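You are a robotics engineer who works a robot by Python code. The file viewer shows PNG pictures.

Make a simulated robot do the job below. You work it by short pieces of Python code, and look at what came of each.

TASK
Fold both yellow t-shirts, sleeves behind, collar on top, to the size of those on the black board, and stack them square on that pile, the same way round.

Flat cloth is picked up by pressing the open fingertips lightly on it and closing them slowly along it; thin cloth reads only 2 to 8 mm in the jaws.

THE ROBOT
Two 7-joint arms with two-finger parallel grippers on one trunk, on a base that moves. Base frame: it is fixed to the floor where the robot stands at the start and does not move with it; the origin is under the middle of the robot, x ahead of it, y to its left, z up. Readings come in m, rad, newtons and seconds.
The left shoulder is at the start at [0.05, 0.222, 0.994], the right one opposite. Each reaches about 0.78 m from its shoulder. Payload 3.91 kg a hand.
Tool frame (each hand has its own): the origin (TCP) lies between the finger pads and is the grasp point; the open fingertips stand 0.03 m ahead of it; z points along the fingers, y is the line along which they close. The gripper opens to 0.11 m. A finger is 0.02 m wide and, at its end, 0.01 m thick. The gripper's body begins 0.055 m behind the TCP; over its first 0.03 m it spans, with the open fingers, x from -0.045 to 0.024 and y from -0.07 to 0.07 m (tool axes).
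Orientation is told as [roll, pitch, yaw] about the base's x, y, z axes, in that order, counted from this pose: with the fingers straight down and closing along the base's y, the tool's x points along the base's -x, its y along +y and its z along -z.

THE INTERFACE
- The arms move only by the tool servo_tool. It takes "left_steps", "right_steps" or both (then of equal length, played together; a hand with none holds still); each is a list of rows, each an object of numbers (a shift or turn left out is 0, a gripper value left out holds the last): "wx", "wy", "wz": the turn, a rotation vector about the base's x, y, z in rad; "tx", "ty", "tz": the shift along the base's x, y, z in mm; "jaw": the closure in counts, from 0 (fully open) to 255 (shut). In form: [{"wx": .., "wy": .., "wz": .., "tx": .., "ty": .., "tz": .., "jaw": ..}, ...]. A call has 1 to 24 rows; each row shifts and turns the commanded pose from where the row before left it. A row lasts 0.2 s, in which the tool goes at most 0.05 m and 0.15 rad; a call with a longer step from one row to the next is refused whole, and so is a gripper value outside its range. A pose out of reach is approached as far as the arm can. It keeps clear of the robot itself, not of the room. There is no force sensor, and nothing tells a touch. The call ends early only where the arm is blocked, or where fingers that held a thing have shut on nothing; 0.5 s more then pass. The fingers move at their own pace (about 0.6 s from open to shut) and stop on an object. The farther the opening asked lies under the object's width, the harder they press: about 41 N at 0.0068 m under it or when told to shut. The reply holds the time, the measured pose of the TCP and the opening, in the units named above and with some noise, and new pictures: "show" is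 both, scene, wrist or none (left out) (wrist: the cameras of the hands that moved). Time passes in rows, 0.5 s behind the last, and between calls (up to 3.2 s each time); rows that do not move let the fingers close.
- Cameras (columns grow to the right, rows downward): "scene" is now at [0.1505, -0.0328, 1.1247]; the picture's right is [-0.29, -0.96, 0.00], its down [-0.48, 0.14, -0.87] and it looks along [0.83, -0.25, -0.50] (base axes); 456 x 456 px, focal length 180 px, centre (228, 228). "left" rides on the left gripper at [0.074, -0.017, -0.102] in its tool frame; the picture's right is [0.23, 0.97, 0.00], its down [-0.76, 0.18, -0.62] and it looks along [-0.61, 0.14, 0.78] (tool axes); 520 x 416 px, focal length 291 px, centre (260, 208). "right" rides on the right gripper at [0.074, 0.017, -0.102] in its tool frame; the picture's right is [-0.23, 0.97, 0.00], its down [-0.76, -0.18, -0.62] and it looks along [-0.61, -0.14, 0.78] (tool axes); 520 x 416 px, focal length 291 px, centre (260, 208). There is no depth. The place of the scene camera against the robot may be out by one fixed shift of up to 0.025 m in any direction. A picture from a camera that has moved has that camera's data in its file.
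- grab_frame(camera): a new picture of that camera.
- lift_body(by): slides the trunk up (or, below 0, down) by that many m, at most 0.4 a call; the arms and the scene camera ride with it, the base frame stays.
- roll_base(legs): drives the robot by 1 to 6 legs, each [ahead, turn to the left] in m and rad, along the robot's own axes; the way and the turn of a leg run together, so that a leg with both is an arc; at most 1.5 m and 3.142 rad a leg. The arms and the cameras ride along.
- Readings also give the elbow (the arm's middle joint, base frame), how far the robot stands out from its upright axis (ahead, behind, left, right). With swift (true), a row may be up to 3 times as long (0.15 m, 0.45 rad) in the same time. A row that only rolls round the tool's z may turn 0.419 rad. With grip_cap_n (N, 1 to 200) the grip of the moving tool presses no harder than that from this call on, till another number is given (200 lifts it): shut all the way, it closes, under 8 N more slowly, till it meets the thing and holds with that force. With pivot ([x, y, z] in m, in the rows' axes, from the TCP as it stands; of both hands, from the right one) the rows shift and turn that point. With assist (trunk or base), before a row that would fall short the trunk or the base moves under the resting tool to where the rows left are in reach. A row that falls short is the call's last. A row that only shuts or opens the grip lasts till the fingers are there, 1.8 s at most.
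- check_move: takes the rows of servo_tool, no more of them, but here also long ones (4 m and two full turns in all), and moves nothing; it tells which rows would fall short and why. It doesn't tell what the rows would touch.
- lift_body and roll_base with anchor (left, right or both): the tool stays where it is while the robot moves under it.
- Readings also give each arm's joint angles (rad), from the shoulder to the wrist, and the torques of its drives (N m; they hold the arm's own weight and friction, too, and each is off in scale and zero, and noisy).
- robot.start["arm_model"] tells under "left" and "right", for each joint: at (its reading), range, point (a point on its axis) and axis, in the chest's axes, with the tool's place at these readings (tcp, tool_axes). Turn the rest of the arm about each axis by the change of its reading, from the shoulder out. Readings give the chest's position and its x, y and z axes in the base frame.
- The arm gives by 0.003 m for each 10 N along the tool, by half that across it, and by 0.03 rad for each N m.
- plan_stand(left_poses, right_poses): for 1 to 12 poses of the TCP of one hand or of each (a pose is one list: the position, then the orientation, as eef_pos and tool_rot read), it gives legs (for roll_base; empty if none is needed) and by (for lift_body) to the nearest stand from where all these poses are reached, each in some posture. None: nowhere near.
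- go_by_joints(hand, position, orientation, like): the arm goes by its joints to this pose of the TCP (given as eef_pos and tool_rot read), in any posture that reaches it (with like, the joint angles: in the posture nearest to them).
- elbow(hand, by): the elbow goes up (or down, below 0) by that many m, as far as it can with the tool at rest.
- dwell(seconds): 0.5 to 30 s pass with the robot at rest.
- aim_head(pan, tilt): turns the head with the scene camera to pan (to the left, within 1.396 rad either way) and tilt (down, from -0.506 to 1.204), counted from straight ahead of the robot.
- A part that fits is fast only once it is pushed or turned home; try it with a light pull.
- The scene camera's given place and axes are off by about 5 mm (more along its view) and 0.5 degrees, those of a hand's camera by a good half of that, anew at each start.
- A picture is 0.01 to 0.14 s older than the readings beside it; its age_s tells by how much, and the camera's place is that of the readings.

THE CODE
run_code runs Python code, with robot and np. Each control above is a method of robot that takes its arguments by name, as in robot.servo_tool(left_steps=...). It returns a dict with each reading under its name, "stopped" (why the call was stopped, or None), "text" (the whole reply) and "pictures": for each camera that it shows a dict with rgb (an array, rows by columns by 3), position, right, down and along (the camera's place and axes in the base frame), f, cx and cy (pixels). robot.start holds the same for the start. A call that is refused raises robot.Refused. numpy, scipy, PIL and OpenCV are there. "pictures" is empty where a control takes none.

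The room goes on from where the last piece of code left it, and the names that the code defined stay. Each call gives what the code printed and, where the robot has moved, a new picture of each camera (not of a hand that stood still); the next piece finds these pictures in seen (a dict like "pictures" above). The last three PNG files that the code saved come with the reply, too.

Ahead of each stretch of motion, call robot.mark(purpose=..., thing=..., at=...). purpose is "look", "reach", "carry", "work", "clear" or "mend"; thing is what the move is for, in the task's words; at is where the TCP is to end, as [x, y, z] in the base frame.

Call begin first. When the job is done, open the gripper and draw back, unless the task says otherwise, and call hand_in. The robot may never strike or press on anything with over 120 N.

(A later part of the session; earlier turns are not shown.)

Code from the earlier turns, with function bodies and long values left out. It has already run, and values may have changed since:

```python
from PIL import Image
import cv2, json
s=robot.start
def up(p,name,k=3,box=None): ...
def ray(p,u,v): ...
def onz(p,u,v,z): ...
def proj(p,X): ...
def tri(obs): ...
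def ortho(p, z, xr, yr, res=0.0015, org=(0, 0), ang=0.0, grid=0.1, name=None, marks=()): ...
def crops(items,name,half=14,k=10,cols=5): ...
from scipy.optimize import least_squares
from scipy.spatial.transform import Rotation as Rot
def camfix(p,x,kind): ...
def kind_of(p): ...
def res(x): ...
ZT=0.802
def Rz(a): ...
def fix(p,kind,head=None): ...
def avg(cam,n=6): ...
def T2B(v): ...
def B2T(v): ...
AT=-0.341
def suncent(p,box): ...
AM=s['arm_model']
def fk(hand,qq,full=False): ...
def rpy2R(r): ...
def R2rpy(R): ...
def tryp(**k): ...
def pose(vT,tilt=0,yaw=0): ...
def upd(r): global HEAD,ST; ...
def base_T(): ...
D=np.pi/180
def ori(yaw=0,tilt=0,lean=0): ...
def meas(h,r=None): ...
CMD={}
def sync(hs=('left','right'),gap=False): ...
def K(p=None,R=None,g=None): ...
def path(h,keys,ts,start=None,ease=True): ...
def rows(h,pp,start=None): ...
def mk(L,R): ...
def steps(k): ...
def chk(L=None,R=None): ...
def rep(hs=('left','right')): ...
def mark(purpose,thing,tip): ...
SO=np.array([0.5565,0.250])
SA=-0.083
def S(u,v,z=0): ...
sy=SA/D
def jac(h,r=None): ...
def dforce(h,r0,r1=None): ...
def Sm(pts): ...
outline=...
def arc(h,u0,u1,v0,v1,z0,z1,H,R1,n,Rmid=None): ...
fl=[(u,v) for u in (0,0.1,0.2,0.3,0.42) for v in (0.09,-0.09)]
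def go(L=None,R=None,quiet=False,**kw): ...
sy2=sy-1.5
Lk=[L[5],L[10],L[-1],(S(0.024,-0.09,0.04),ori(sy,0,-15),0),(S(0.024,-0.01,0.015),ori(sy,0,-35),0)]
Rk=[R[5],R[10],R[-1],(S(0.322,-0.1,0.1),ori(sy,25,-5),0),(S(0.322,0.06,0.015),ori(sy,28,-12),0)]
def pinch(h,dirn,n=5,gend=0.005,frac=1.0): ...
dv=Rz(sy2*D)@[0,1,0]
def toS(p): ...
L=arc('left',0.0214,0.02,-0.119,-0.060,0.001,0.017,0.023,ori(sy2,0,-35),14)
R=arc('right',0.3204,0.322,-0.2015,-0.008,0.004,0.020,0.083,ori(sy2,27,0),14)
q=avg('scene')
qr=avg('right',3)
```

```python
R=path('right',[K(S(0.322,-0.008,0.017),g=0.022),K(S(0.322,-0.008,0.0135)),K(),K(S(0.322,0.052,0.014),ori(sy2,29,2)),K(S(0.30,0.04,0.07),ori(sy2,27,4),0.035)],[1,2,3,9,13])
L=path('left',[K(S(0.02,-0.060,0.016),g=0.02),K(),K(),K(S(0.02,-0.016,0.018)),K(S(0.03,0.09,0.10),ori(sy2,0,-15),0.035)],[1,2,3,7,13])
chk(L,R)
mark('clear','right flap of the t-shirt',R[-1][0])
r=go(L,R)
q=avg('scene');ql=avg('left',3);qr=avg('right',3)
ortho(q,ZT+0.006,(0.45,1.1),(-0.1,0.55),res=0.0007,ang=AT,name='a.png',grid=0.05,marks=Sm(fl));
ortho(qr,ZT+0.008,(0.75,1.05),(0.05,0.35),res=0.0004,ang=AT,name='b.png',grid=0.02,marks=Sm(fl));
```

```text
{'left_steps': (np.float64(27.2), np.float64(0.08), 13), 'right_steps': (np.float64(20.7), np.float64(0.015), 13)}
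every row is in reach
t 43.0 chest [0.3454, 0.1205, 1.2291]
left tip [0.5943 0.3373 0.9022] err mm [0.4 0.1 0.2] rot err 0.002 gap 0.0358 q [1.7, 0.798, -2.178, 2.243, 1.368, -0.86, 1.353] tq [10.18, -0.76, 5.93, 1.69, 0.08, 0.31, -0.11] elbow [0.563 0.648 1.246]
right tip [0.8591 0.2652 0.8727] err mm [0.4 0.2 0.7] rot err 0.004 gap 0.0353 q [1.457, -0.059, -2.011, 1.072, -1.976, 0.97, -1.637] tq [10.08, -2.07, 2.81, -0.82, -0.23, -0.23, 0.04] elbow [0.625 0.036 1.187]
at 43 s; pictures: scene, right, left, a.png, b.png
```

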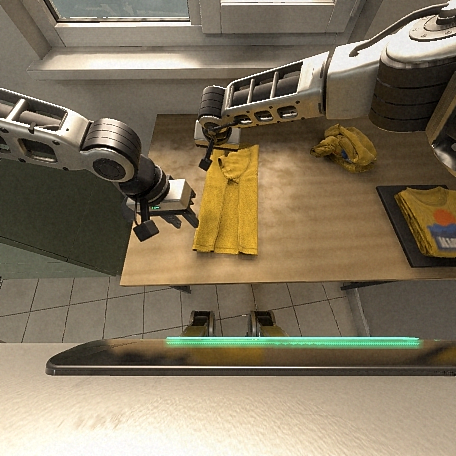

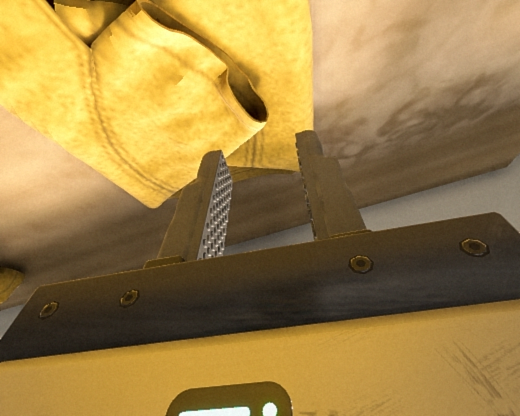

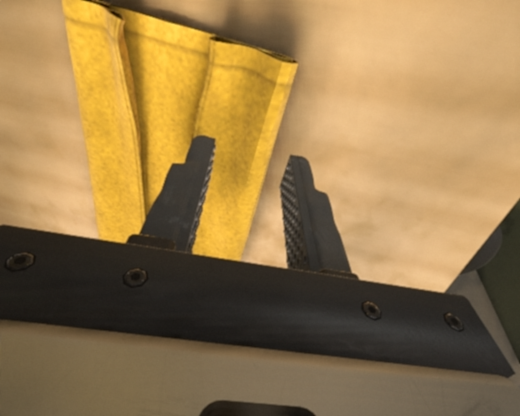

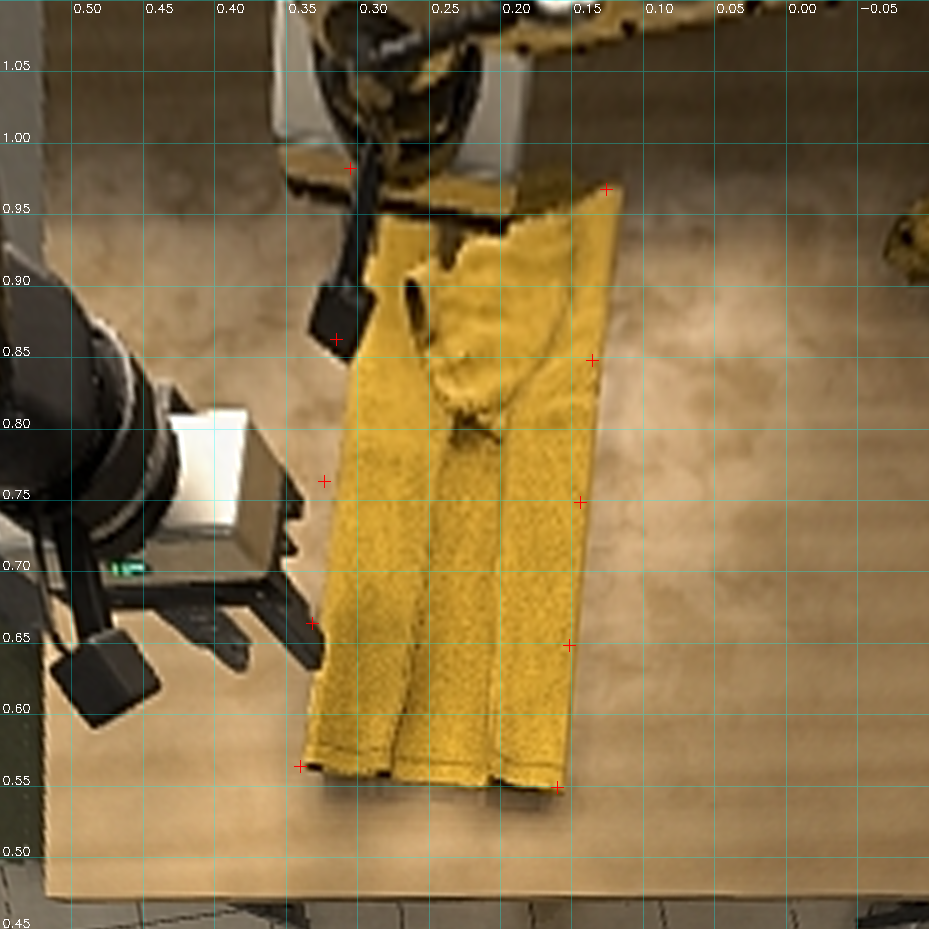

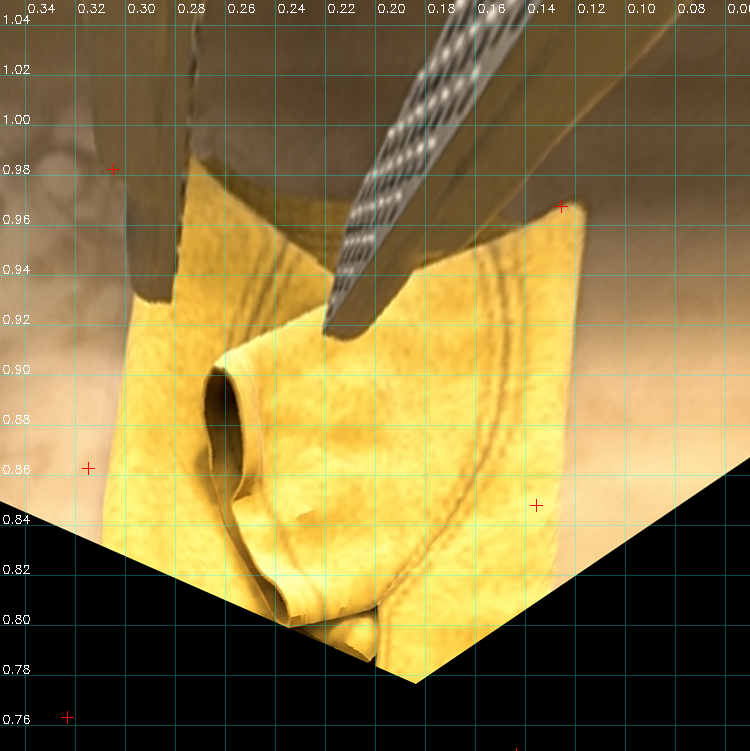

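```python
def ik(h,tip,R,q0,chest,head,w=0.002):
    "own estimate: joints for a tip pose (T frame); chest in T frame, head = heading in T frame"
    lo,hi=np.array(AM[h]['range']).T
    Rc=Rz(head);pt=Rc.T@(np.array(tip)-0.03*R[:,2]-chest);Rt=Rc.T@R
    def f(x):
        p_,R_=fk(h,x)
        return np.r_[p_-pt,0.2*Rot.from_matrix(R_@Rt.T).as_rotvec(),w*(x-q0)]
    so=least_squares(f,np.clip(q0,lo+0.021,hi-0.021),bounds=(lo+0.02,hi-0.02))
    pos,_,pts,_=fk(h,so.x,True)
    return so.x,np.linalg.norm(so.fun[:6]),pts@Rc.T+chest
def chestT(): return B2T(ST['chest position'])
def wd(h,tip,R,chest,head):
    sh=chest+Rz(head)@[0.05,0.222 if h=='left' else -0.222,0]
    return np.linalg.norm(np.array(tip)-0.22*R[:,2]-sh)
c=chestT();print(c,base_T())
SO=np.array([0.5545,0.251]);SA=-0.113;sy=SA/D
print(toS([0.992,0.288,ZT]),toS([0.968,0.117,ZT]))
for yw,tl in ((45,30),(45,38),(55,38),(60,38),(50,42)):
    for dz,dx in ((0,0),(-0.1,0),(-0.15,0),(0,0.03),(-0.1,0.03)):
        cc=c+[dx,0,dz]
        print(yw,tl,dz,dx,round(wd('left',S(0.402,0.066,0.006),ori(sy-yw,tl),cc,-0.016),3),round(wd('right',S(0.397,-0.066,0.006),ori(sy+yw,tl),cc,-0.016),3))
```

```text
[0.2852 0.2291 1.2291] [ 0.2872  0.2303 -0.016 ]
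[0.4305 0.0861 0.    ] [ 0.426  -0.0865  0.    ]
45 30 0 0 0.607 0.576
45 30 -0.1 0 0.577 0.544
45 30 -0.15 0 0.568 0.534
45 30 0 0.03 0.58 0.549
45 30 -0.1 0.03 0.548 0.515
45 38 0 0 0.597 0.564
45 38 -0.1 0 0.563 0.527
45 38 -0.15 0 0.552 0.516
45 38 0 0.03 0.57 0.537
45 38 -0.1 0.03 0.534 0.499
55 38 0 0 0.613 0.577
55 38 -0.1 0 0.58 0.542
55 38 -0.15 0 0.57 0.53
55 38 0 0.03 0.586 0.55
55 38 -0.1 0.03 0.551 0.513
60 38 0 0 0.623 0.585
60 38 -0.1 0 0.59 0.55
60 38 -0.15 0 0.579 0.539
60 38 0 0.03 0.595 0.558
60 38 -0.1 0.03 0.561 0.521
50 42 0 0 0.602 0.566
50 42 -0.1 0 0.567 0.528
50 42 -0.15 0 0.555 0.516
50 42 0 0.03 0.575 0.54
50 42 -0.1 0.03 0.538 0.5
at 43 s; pictures: none, as the robot has not moved
```

```python
DZ=0.12
pl=(0.405,0.062);pr=(0.401,-0.062)
Rl=ori(sy-52,38);Rr=ori(sy+52,38)
L=path('left',[K(S(0.26,0.16,0.15),ori(sy-25,25),0.034),K(S(*pl,DZ+0.03),Rl,0.034)],[9,16])
R=path('right',[K(S(0.34,-0.08,0.14),ori(sy+30,35),0.034),K(S(*pr,DZ+0.03),Rr,0.034)],[8,16])
chk(L,R)
L2=[L[8],L[-1],(S(*pl,DZ+0.005),Rl,0.034),(S(0.401,0.058,DZ+0.005),Rl,0.0)]
R2=[R[8],R[-1],(S(*pr,DZ+0.005),Rr,0.034),(S(0.397,-0.058,DZ+0.005),Rr,0.0)]
chk(L2,R2)
# later poses: strip hanging, turned, laid and folded (heights as they will be against the chest)
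def pair(c,yaw,z,tl=(38,38),sep=0.12,dy=52,g=0):
    e=Rz(yaw*D)@[0,sep/2,0];c=np.r_[c,ZT+z]
    return (c+e,ori(yaw-dy,tl[0]),g),(c-e,ori(yaw+dy,tl[1]),g)
seq=[pair((0.72,0.24),-6,0.42),pair((0.70,0.27),-50,0.43),pair((0.70,0.25),-90,0.42),pair((0.70,0.1),-90,0.3),pair((0.70,-0.07),-90,0.19),pair((0.70,0.17),-90,0.02)]
chk(L2+[a for a,b in seq],R2+[b for a,b in seq])
```

```text
{'left_steps': (np.float64(30.8), np.float64(0.092), 16), 'right_steps': (np.float64(26.0), np.float64(0.08), 16)}
right hand would fall short: row 13, 14, 15, 16 (row 13: joint 7 at its end (1 is at the shoulder); short by 0.005 m and 0.035 rad; another posture of the arm reaches the last pose; with assist the robot looks for a place from which the rows are in reach)
{'left_steps': (np.float64(234.3), np.float64(0.63), 4), 'right_steps': (np.float64(158.2), np.float64(0.594), 4)}
right hand would fall short: row 2, 3, 4 (row 2: joint 7 at its end (1 is at the shoulder); short by 0.024 m and 0.14 rad; another posture of the arm reaches the last pose; with assist the robot looks for a place from which the rows are in reach)
{'left_steps': (np.float64(377.9), np.float64(0.768), 10), 'right_steps': (np.float64(374.5), np.float64(0.768), 10)}
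left hand would fall short: row 8, 9, 10 (row 8: the arm is stretched; short by 0.018 m and 0.0 rad; the last pose is in reach with the trunk moved by -0.35 m; with assist the robot looks for a place from which the rows are in reach)
right hand would fall short: row 2, 3, 4, 5, 6, 7, 8, 9 (row 2: joint 7 at its end (1 is at the shoulder); short by 0.024 m and 0.14 rad; another posture of the arm reaches the last pose; with assist the robot looks for a place from which the rows are in reach)
at 43 s; pictures: scene
```

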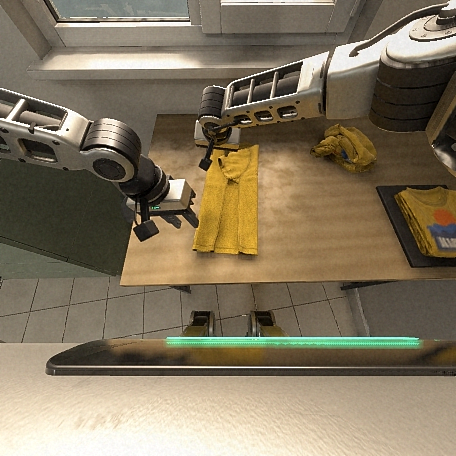

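```python
def pair(c,yaw,z,tl=(38,38),sep=0.12,dy=(52,40),g=0):
    e=Rz(yaw*D)@[0,sep/2,0];c=np.r_[c,ZT+z]
    return (c+e,ori(yaw-dy[0],tl[0]),g),(c-e,ori(yaw+dy[1],tl[1]),g)
for dyr,tr in ((42,38),(45,32),(48,28)):
    Rr=ori(sy+dyr,tr)
    R=path('right',[K(S(0.34,-0.08,0.14),ori(sy+22,30),0.034),K(S(*pr,DZ+0.03),Rr,0.034)],[8,16])
    R2=[R[8],R[-1],(S(*pr,DZ+0.005),Rr,0.034),(S(0.397,-0.058,DZ+0.005),Rr,0.0)]
    k=dict(dy=(52,dyr))
    seq=[pair((0.70,0.24),-20,0.42,(30,tr),**k),pair((0.67,0.27),-55,0.43,(25,tr),**k),pair((0.66,0.26),-90,0.42,(20,tr),**k),pair((0.66,0.1),-90,0.3,(20,tr),**k),pair((0.66,-0.05),-90,0.19,(20,tr),**k),pair((0.66,0.17),-90,0.02,(25,tr),**k)]
    print(dyr,tr);chk(L2+[a for a,b in seq],R2+[b for a,b in seq])
```

```text
42 38
{'left_steps': (np.float64(379.6), np.float64(0.63), 10), 'right_steps': (np.float64(398.5), np.float64(0.611), 10)}
left hand would fall short: row 9, 10 (row 9: joint 2 at its end (1 is at the shoulder); short by 0.104 m and 0.0 rad; the last pose is in reach with the trunk moved by -0.35 m; with assist the robot looks for a place from which the rows are in reach)
right hand would fall short: row 3, 6, 7, 8, 9, 10 (row 3: joint 7 at its end (1 is at the shoulder); short by 0.017 m and 0.0 rad; another posture of the arm reaches the last pose; with assist the robot looks for a place from which the rows are in reach)
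45 32
{'left_steps': (np.float64(379.6), np.float64(0.63), 10), 'right_steps': (np.float64(398.3), np.float64(0.611), 10)}
left hand would fall short: row 9, 10 (row 9: the arm would meet the other arm; short by 0.116 m and 0.0 rad; the last pose is in reach with the trunk moved by -0.35 m; with assist the robot looks for a place from which the rows are in reach)
right hand would fall short: row 2, 3, 4, 6, 7, 8, 9, 10 (row 2: joint 7 at its end (1 is at the shoulder); short by 0.011 m and 0.07 rad; another posture of the arm reaches the last pose; with assist the robot looks for a place from which the rows are in reach)
48 28
{'left_steps': (np.float64(379.6), np.float64(0.63), 10), 'right_steps': (np.float64(398.2), np.float64(0.611), 10)}
left hand would fall short: row 9, 10 (row 9: the arm would meet the other arm; short by 0.118 m and 0.0 rad; the last pose is in reach with the trunk moved by -0.35 m; with assist the robot looks for a place from which the rows are in reach)
right hand would fall short: row 2, 3, 4, 5, 6, 7, 8, 9, 10 (row 2: joint 7 at its end (1 is at the shoulder); short by 0.019 m and 0.122 rad; another posture of the arm reaches the last pose; with assist the robot looks for a place from which the rows are in reach)
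at 43 s; pictures: scene
```

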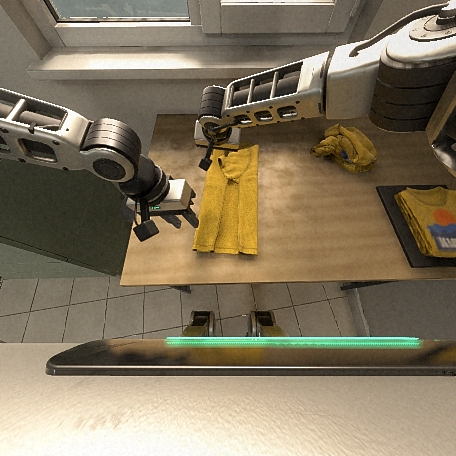

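```python
Rl=ori(sy-52,38);Rr=ori(sy+52-180,-38)
L=path('left',[K(S(0.24,0.17,0.15),ori(sy-25,25),0.034),K(S(*pl,DZ+0.03),Rl,0.034)],[11,21])
R=path('right',[K(S(0.32,-0.09,0.15),ori(sy-62,-2,22),0.034),K(S(*pr,DZ+0.03),Rr,0.034)],[10,21])
chk(L,R)
L2=[L[5],L[10],L[15],L[-1],(S(*pl,DZ+0.005),Rl,0.034),(S(0.403,0.060,DZ+0.005),Rl,0.0)]
R2=[R[5],R[10],R[15],R[-1],(S(*pr,DZ+0.005),Rr,0.034),(S(0.399,-0.060,DZ+0.005),Rr,0.0)]
for dz in (0,DZ):
  L3=[(S(0.33,0.06,0.13+DZ),ori(sy-60,35,5),0),(S(0.22,0.06,0.18+dz),ori(sy-72,30,15),0),(S(0.11,0.06,0.13+dz),ori(sy-84,27,25),0),(S(0.045,0.06,0.025+dz),ori(sy-90,25,30),0),(S(-0.01,0.06,0.02+dz),ori(sy-90,25,20),0.02)]
  R3=[(S(0.33,-0.06,0.13+DZ),ori(sy-120,-35,5),0),(S(0.22,-0.06,0.18+dz),ori(sy-108,-30,15),0),(S(0.11,-0.06,0.13+dz),ori(sy-96,-27,25),0),(S(0.045,-0.06,0.025+dz),ori(sy-90,-25,30),0),(S(-0.01,-0.06,0.02+dz),ori(sy-90,-25,20),0.02)]
  chk(L2+L3,R2+R3)
```

```text
{'left_steps': (np.float64(24.1), np.float64(0.068), 21), 'right_steps': (np.float64(22.5), np.float64(0.138), 21)}
every row is in reach
{'left_steps': (np.float64(145.0), np.float64(0.324), 11), 'right_steps': (np.float64(143.1), np.float64(0.672), 11)}
right hand would fall short: row 10, 11 (row 10: joint 5 at its end (1 is at the shoulder); short by 0.059 m and 0.052 rad; another posture of the arm reaches the last pose; with assist the robot looks for a place from which the rows are in reach)
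{'left_steps': (np.float64(145.0), np.float64(0.324), 11), 'right_steps': (np.float64(143.1), np.float64(0.672), 11)}
left hand would fall short: row 10, 11 (row 10: joint 4 at its end (1 is at the shoulder); short by 0.039 m and 0.035 rad; the last pose is in reach with the trunk moved by -0.25 m; with assist the robot looks for a place from which the rows are in reach)
right hand would fall short: row 10, 11 (row 10: joint 4 at its end (1 is at the shoulder); short by 0.063 m and 0.052 rad; the last pose is in reach with the trunk moved by -0.25 m; with assist the robot looks for a place from which the rows are in reach)
at 43 s; pictures: scene
```

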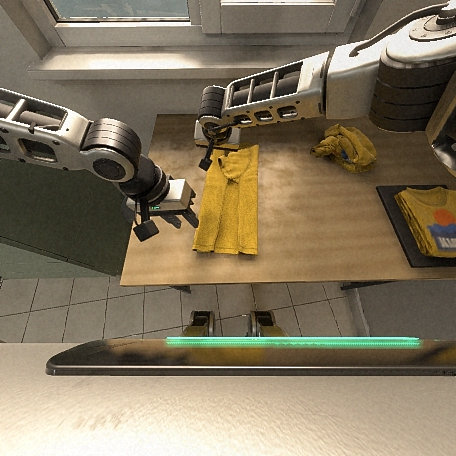

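```python
for dz,dr,ln in ((DZ,0.05,25),(DZ,0.07,30),(DZ,0.09,30),(0,0.04,25),(0,0.06,30)):
  L3=[(S(0.35,0.06,0.11+DZ),ori(sy-60,35,5),0),(S(0.22+dr,0.06,0.18+dz),ori(sy-72,30,15),0),(S(0.11+dr,0.06,0.13+dz),ori(sy-84,27,22),0),(S(0.045+dr,0.06,0.025+dz),ori(sy-90,22,ln),0),(S(-0.005+dr,0.06,0.02+dz),ori(sy-90,22,ln-18),0.02)]
  R3=[(S(0.35,-0.06,0.11+DZ),ori(sy-120,-35,5),0),(S(0.22+dr,-0.06,0.18+dz),ori(sy-108,-30,15),0),(S(0.11+dr,-0.06,0.13+dz),ori(sy-96,-27,22),0),(S(0.045+dr,-0.06,0.025+dz),ori(sy-90,-22,ln),0),(S(-0.005+dr,-0.06,0.02+dz),ori(sy-90,-22,ln-18),0.02)]
  print(dz,dr,ln);chk(L2+L3,R2+R3)
```

```text
0.12 0.05 25
{'left_steps': (np.float64(123.3), np.float64(0.324), 11), 'right_steps': (np.float64(123.3), np.float64(0.672), 11)}
every row is in reach
0.12 0.07 30
{'left_steps': (np.float64(125.4), np.float64(0.324), 11), 'right_steps': (np.float64(125.4), np.float64(0.672), 11)}
every row is in reach
0.12 0.09 30
{'left_steps': (np.float64(125.4), np.float64(0.324), 11), 'right_steps': (np.float64(125.4), np.float64(0.672), 11)}
every row is in reach
0 0.04 25
{'left_steps': (np.float64(123.3), np.float64(0.324), 11), 'right_steps': (np.float64(123.3), np.float64(0.672), 11)}
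every row is in reach
0 0.06 30
{'left_steps': (np.float64(125.4), np.float64(0.324), 11), 'right_steps': (np.float64(125.4), np.float64(0.672), 11)}
right hand would fall short: row 10 (row 10: joint 5 at its end (1 is at the shoulder); short by 0.016 m and 0.017 rad; another posture of the arm reaches the last pose; with assist the robot looks for a place from which the rows are in reach)
at 43 s; pictures: scene
```

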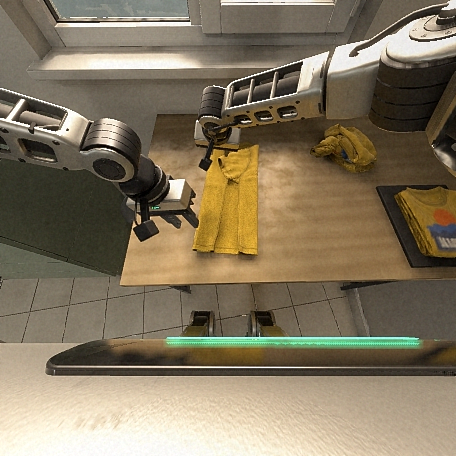

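```python
mark('reach','shoulder corners of the t-shirt',S(*pl,0.03))
go(L,R)
def lift(by,**k):
    z0=ST['chest position'][2];r=upd(robot.lift_body(by=by,**k));print(r['stopped'],r['chest position'],r['stands out'],r['robot x, y, heading']);sync();rep();return r
r=lift(-DZ)
q=avg('scene');ql=avg('left',3);qr=avg('right',3)
ortho(ql,ZT+0.006,(0.85,1.05),(0.05,0.35),res=0.0004,ang=AT,name='a.png',grid=0.02,marks=[S(*pl),S(*pr)]);
ortho(qr,ZT+0.006,(0.85,1.05),(0.05,0.35),res=0.0004,ang=AT,name='b.png',grid=0.02,marks=[S(*pl),S(*pr)]);
```

```text
t 47.8 chest [0.3454, 0.1205, 1.228]
left tip [0.9642 0.2664 0.9521] err mm [ 0.3 -0.5  0.1] rot err 0.003 gap 0.0358 q [1.412, 0.215, -1.644, 0.648, 2.014, -0.853, -0.771] tq [18.3, 0.38, 5.23, 0.94, 0.3, 0.51, -0.09] elbow [0.631 0.489 1.18 ]
right tip [0.9465 0.1444 0.9526] err mm [0.6 0.2 0.6] rot err 0.002 gap 0.0353 q [1.382, 0.398, -1.581, 1.011, -1.508, 0.761, -0.276] tq [11.32, -1.25, 3.62, 0.5, 0.29, -0.81, -0.01] elbow [ 0.606 -0.096  1.175]
None [0.3454, 0.1205, 1.1079] [0.71, 0.29, 0.33, 0.38] [0.3477, 0.121, -0.357]
left tip [0.9642 0.2672 0.8325] err mm [0. 0. 0.] rot err 0.0 gap 0.0358 q [1.424, 0.216, -1.677, 0.649, 2.047, -0.845, -0.777] tq [18.36, -0.53, 5.79, 0.18, 0.41, 0.55, -0.15] elbow [0.632 0.489 1.062]
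right tip [0.9459 0.1444 0.8334] err mm [0. 0. 0.] rot err 0.0 gap 0.0353 q [1.398, 0.4, -1.611, 1.016, -1.484, 0.749, -0.274] tq [11.08, -1.61, 3.2, 0.51, 0.2, -1.09, 0.02] elbow [ 0.606 -0.097  1.058]
at 50 s; pictures: scene, right, left, a.png, b.png
```

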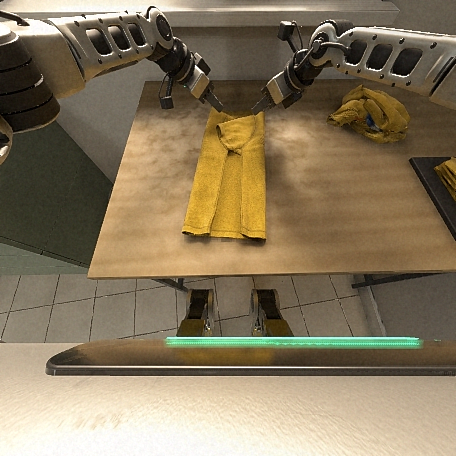

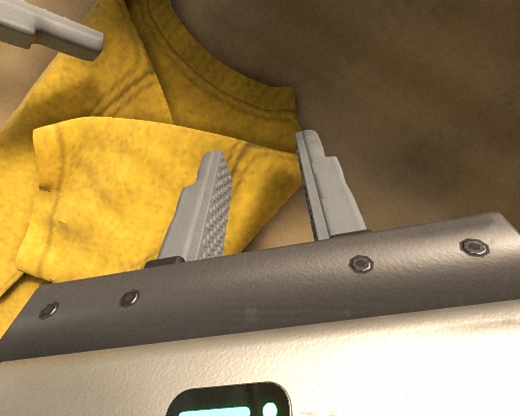

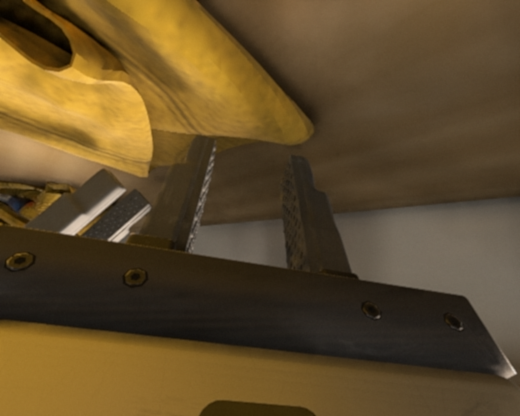

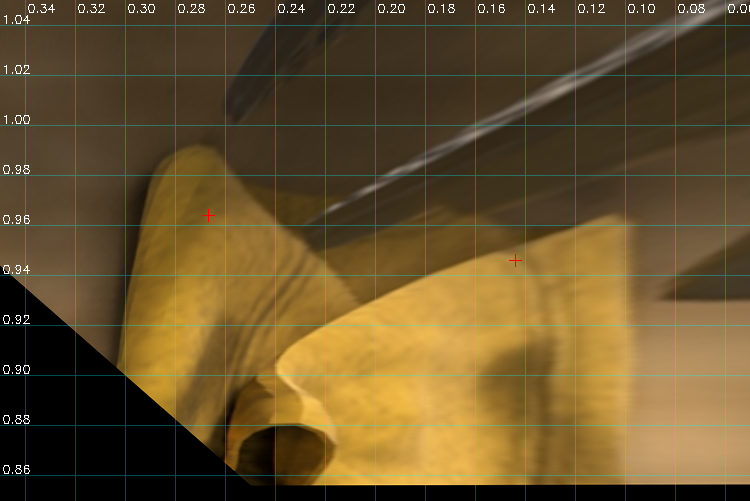

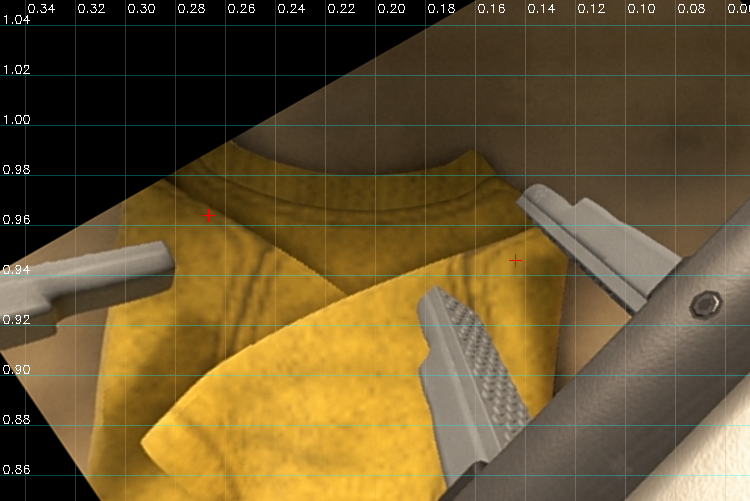

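```python
CMD['left']=(CMD['left'][0],CMD['left'][1],0.034);CMD['right']=(CMD['right'][0],CMD['right'][1],0.034)
L=path('left',[K(S(0.405,0.063,0.0055),Rl)],[4]);R=path('right',[K(S(0.401,-0.062,0.0055),Rr)],[4])
go(L,R)
L=pinch('left',-Rl[:,1],4,frac=0.3);R=pinch('right',-Rr[:,1],4,frac=0.3)
print(Rl[:,1],Rr[:,1],toS(L[-1][0]),toS(R[-1][0]))
go(L,R)
```

```text
t 51.0 chest [0.3446, 0.1209, 1.108]
left tip [0.9642 0.2679 0.8103] err mm [ 0.2 -0.   2.8] rot err 0.01 gap 0.0328 q [1.372, 0.197, -1.653, 0.602, 2.042, -0.817, -0.831] tq [15.45, 0.34, 3.9, 0.68, 0.1, 0.04, -0.13] elbow [0.63  0.483 1.048]
right tip [0.9461 0.1443 0.8096] err mm [0.2 0.1 2.1] rot err 0.003 gap 0.0333 q [1.349, 0.377, -1.604, 0.963, -1.475, 0.717, -0.323] tq [9.9, -1.05, 2.58, 0.61, 0.09, -0.34, 0.08] elbow [ 0.606 -0.09   1.045]
[0.8524 0.5229 0.    ] [ 0.7136 -0.7006  0.    ] [0.4016 0.0603 0.0055] [ 0.3976 -0.0593  0.0055]
t 58.4 chest [0.3448, 0.1208, 1.1079]
left tip [0.9613 0.2656 0.81  ] err mm [ 1.  -0.1  2.5] rot err 0.013 gap 0.0036 q [1.37, 0.213, -1.655, 0.641, 2.033, -0.803, -0.801] tq [15.32, -0.08, 4.03, 0.7, 0.09, -0.15, -0.1] elbow [0.629 0.488 1.048]
right tip [0.9435 0.1479 0.8096] err mm [0.6 0.7 2.1] rot err 0.003 gap 0.0017 q [1.353, 0.38, -1.613, 0.984, -1.489, 0.71, -0.293] tq [9.7, -0.99, 2.25, 0.71, 0.19, -0.31, 0.09] elbow [ 0.606 -0.091  1.046]
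at 58 s; pictures: scene, right, left
```

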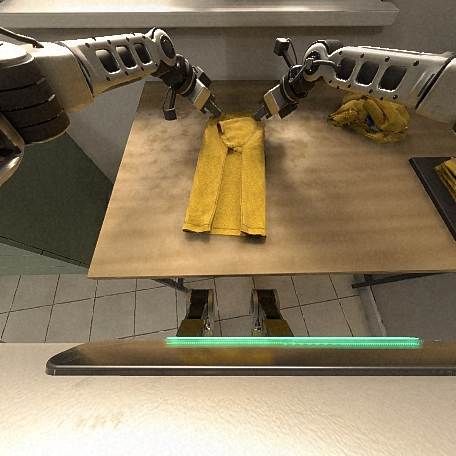

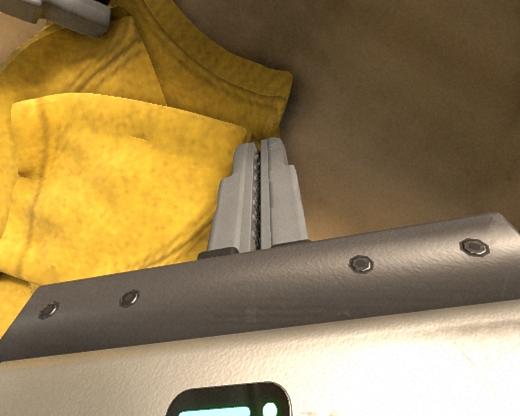

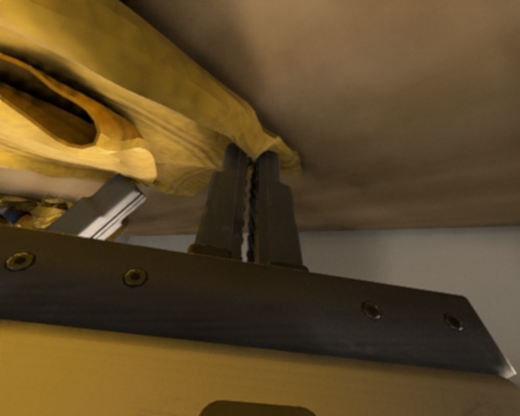

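```python
mark('work','fold the t-shirt in half',S(0.39,0.06,0.05))
L=path('left',[K(S(0.392,0.060,0.05),ori(sy-54,37,1))],[4]);R=path('right',[K(S(0.389,-0.059,0.05),ori(sy-126,-37,1))],[4])
go(L,R)
q=avg('scene');ql=avg('left',3);qr=avg('right',3)
up(q,'a.png',6,(150,60,330,250));up(ql,'b.png',3,(0,0,400,280));up(qr,'c.png',3,(0,0,400,280))
```

```text
t 59.6 chest [0.3454, 0.1206, 1.1067]
left tip [0.9511 0.2662 0.8523] err mm [ 0.4 -0.2  0.3] rot err 0.004 gap 0.0036 q [1.487, 0.29, -1.726, 0.817, 2.023, -0.831, -0.695] tq [18.1, 0.19, 6.32, 0.13, 0.29, 0.4, -0.12] elbow [0.631 0.51  1.079]
right tip [0.9342 0.1487 0.8515] err mm [-0.2  0.2 -0.5] rot err 0.002 gap 0.0017 q [1.442, 0.429, -1.616, 1.1, -1.504, 0.794, -0.237] tq [11.5, -1.29, 3.63, 0.02, 0.24, -1.01, 0.08] elbow [ 0.605 -0.106  1.07 ]
at 60 s; pictures: scene, right, left, a.png, b.png, c.png
```

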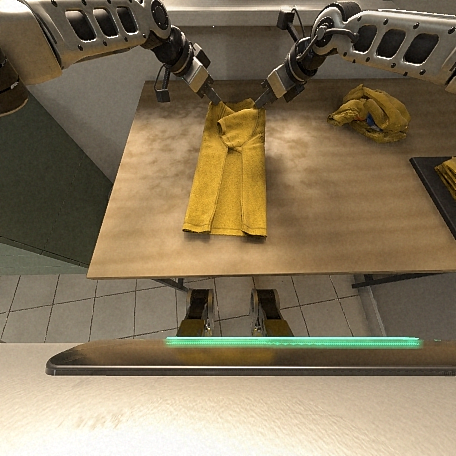

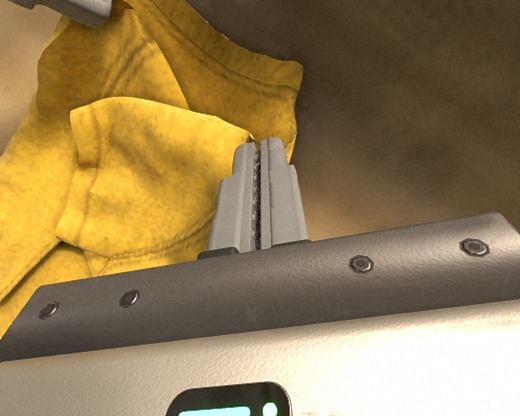

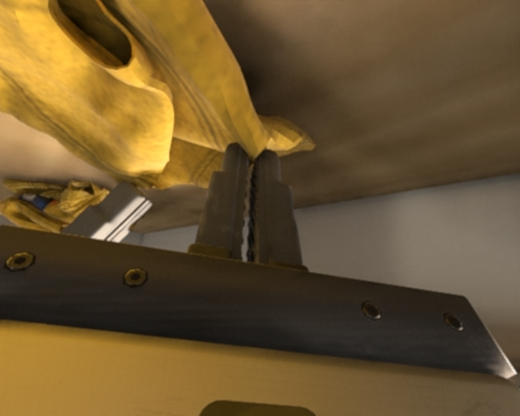

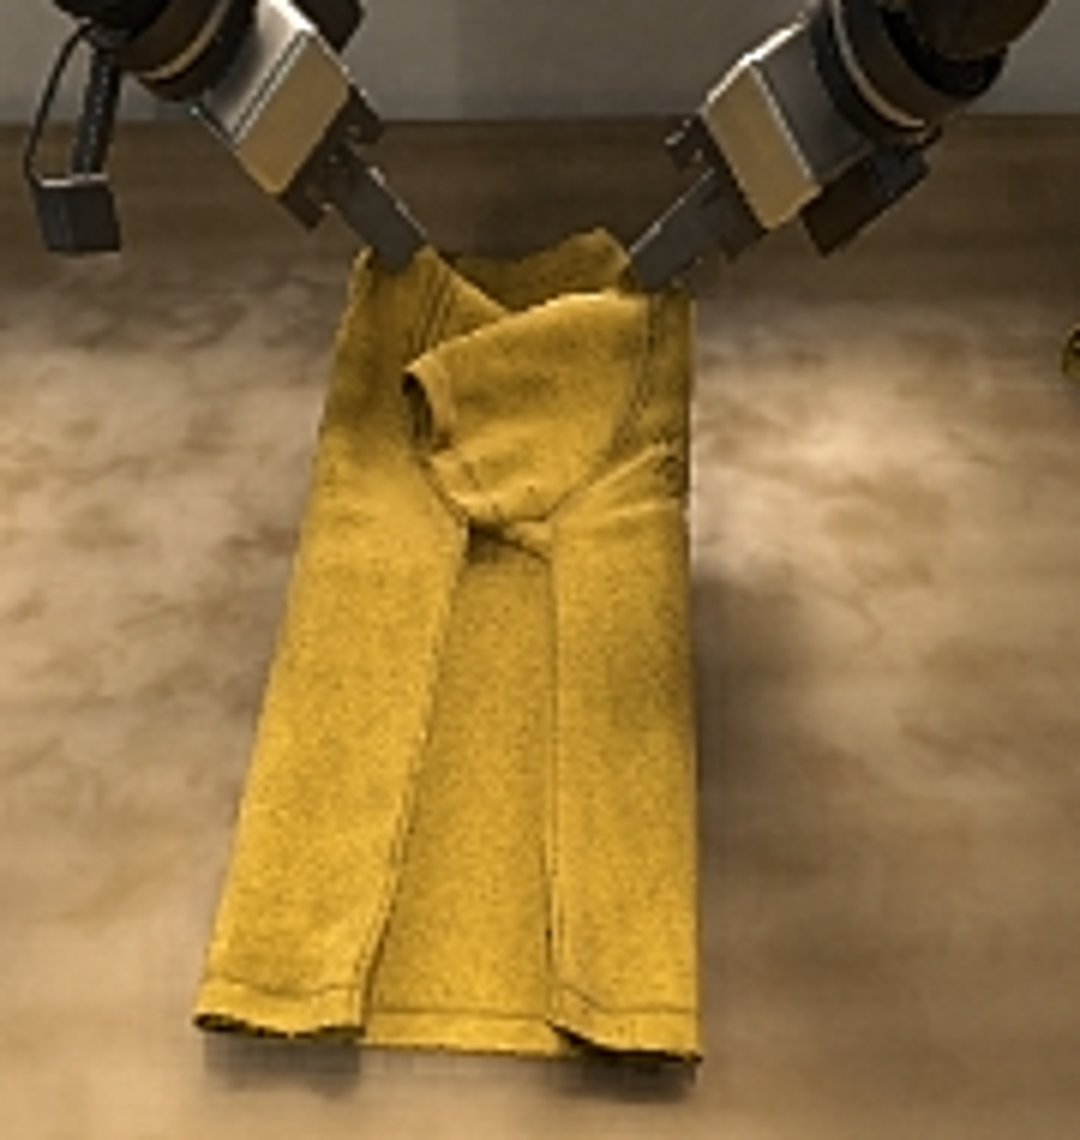

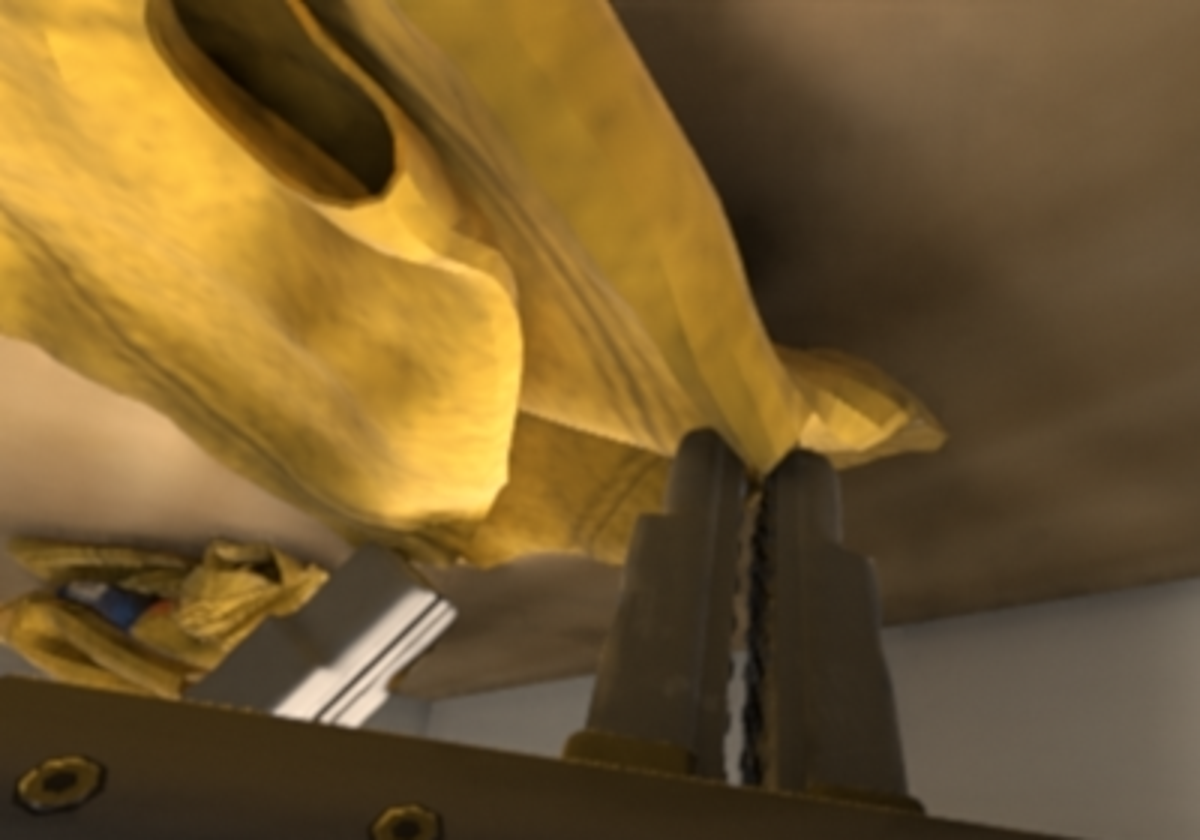

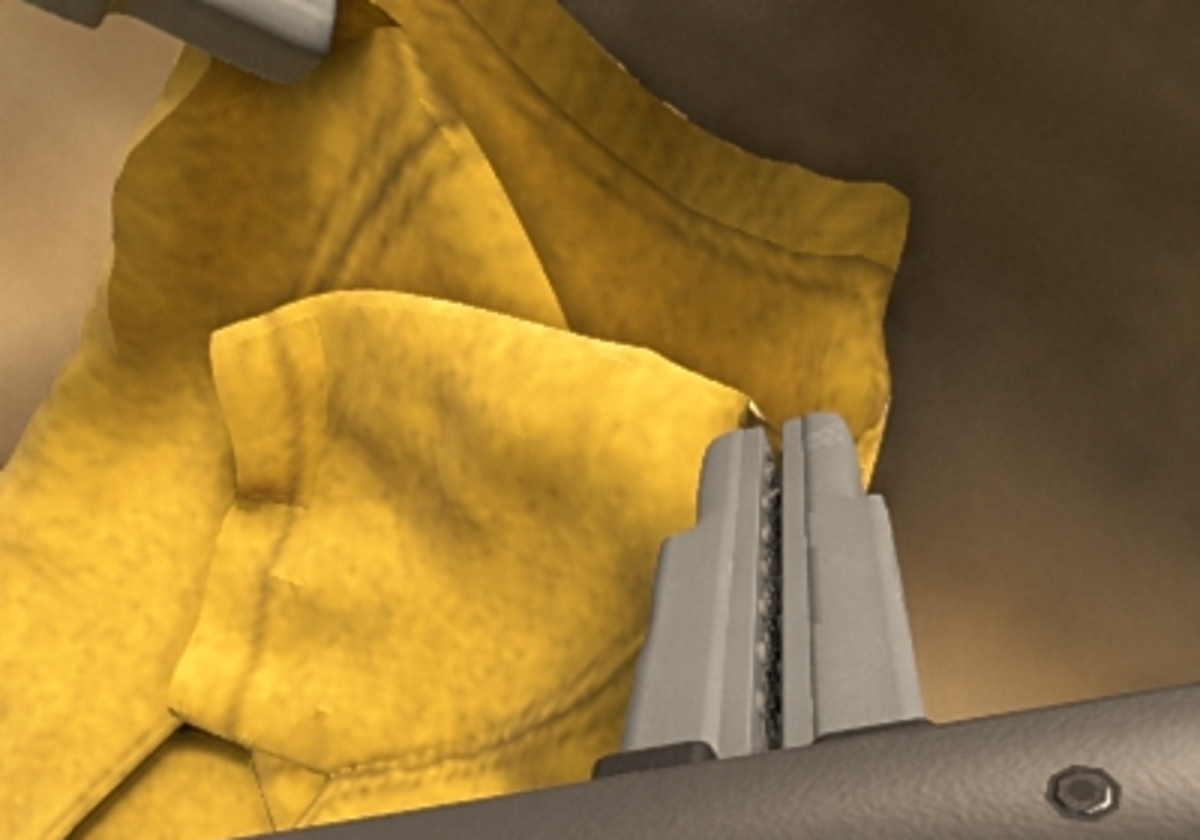

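```python
L=path('left',[K(S(0.345,0.061,0.13),ori(sy-60,35,5)),K(S(0.275,0.061,0.18),ori(sy-70,30,13)),K(S(0.185,0.061,0.125),ori(sy-82,26,21))],[4,8,13])
R=path('right',[K(S(0.342,-0.06,0.13),ori(sy-120,-35,5)),K(S(0.272,-0.06,0.18),ori(sy-110,-30,13)),K(S(0.183,-0.06,0.125),ori(sy-98,-26,21))],[4,8,13])
chk(L,R)
mark('work','fold the t-shirt in half',S(0.1,0.06,0.025))
go(L,R)
q=avg('scene');ql=avg('left',3);qr=avg('right',3)
up(q,'a.png',6,(140,60,330,260))
ortho(q,ZT+0.004,(0.5,0.95),(0.05,0.45),res=0.0006,ang=AT,name='b.png',grid=0.05,marks=[S(u,v) for u in (0,0.05,0.1,0.2) for v in (-.09,0,.09)]);
```

```text
{'left_steps': (np.float64(27.6), np.float64(0.063), 13), 'right_steps': (np.float64(27.6), np.float64(0.063), 13)}
every row is in reach
t 62.7 chest [0.3454, 0.1205, 1.108]
left tip [0.7455 0.2904 0.926 ] err mm [ 0.3 -0.3 -1. ] rot err 0.011 gap 0.0036 q [1.88, 0.792, -1.929, 2.044, 1.485, -0.806, -0.307] tq [11.85, -0.72, 7.24, -0.34, -0.12, 0.58, -0.09] elbow [0.558 0.645 1.169]
right tip [0.7295 0.1709 0.9258] err mm [-0.1  0.2 -1.2] rot err 0.01 gap 0.0017 q [1.726, 0.726, -1.731, 2.124, -1.902, 1.035, 0.093] tq [8.09, -1.25, 3.78, -0.47, -0.17, -0.59, -0.06] elbow [ 0.561 -0.181  1.141]
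at 63 s; pictures: scene, right, left, a.png, b.png
```

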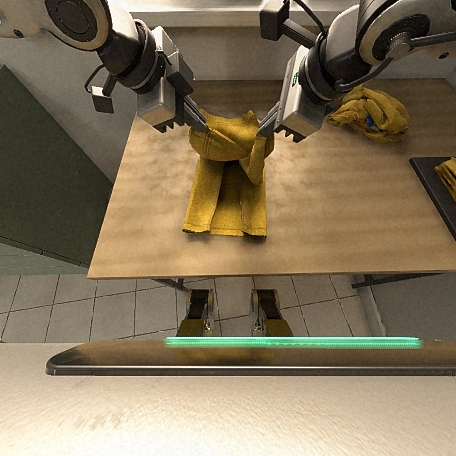

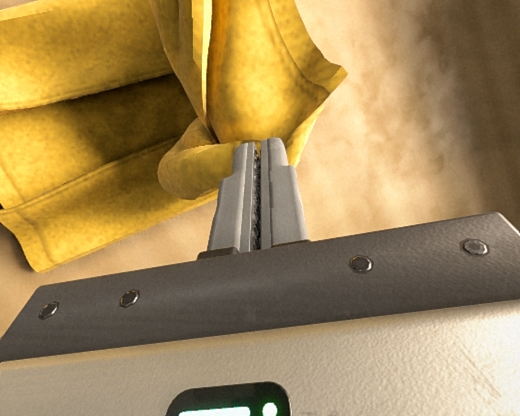

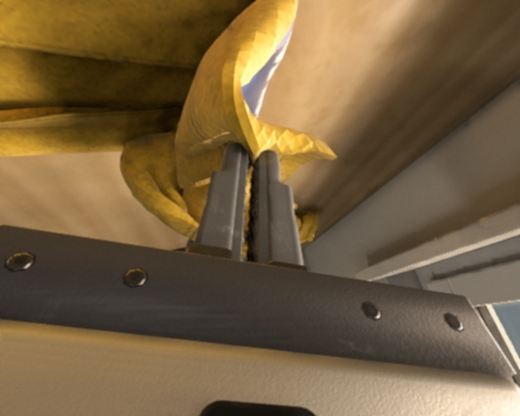

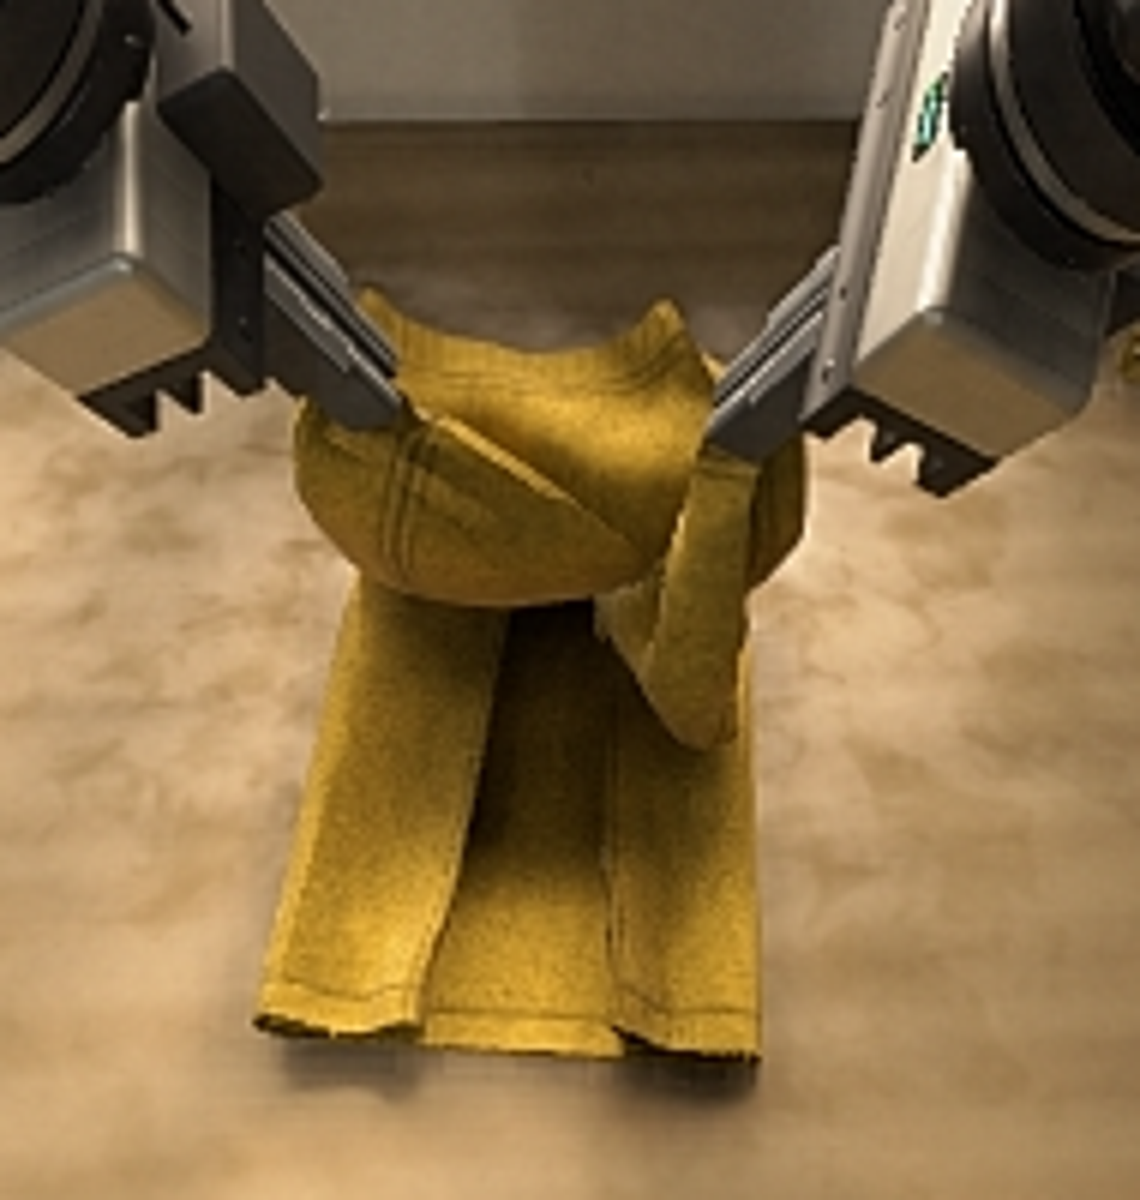

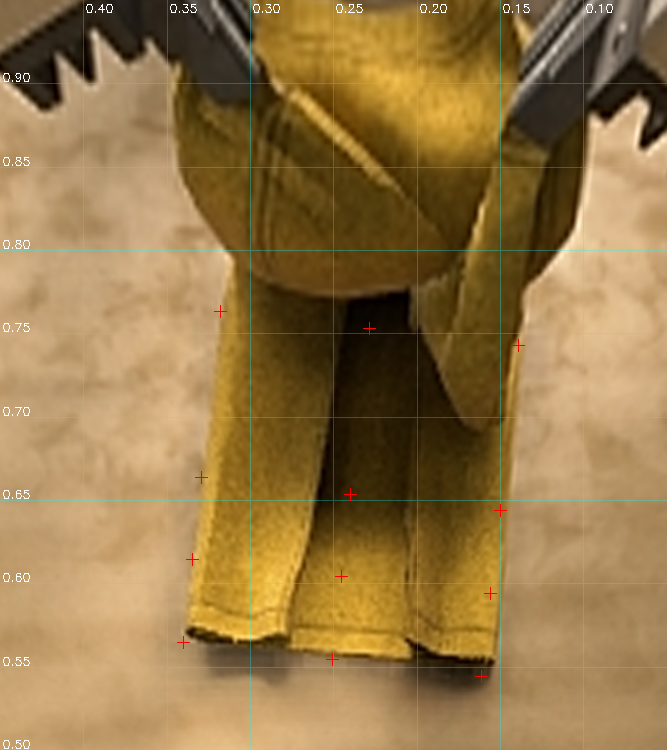

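```python
def epi(p,u,v,others,name,zs=np.arange(0.80,0.95,0.01),k=3,box=None):
    ims=[]
    for o in others:
        im=np.array(Image.fromarray(o['rgb']).resize((o['rgb'].shape[1]*k,o['rgb'].shape[0]*k),Image.BICUBIC))
        for z in zs:
            a=proj(o,onz(p,u,v,z))*k
            if np.all(np.abs(a)<5000):
                cv2.circle(im,(int(a[0]),int(a[1])),3,(255,0,0),-1);cv2.putText(im,'%d'%round((z-0.8)*100),(int(a[0])+4,int(a[1])-4),0,0.45,(0,255,255),1)
        ims.append(im if box is None else im[box[1]*k:box[3]*k,box[0]*k:box[2]*k])
    Image.fromarray(np.hstack(ims)).save(name)
epi(q,256.7,184.2,[ql],'a.png',box=(0,0,400,300));epi(q,240,165,[ql],'b.png',box=(0,0,400,300));epi(q,256.7,184.2,[qr],'c.png',box=(0,0,400,300))
```

```text
at 63 s; pictures: a.png, b.png, c.png
```

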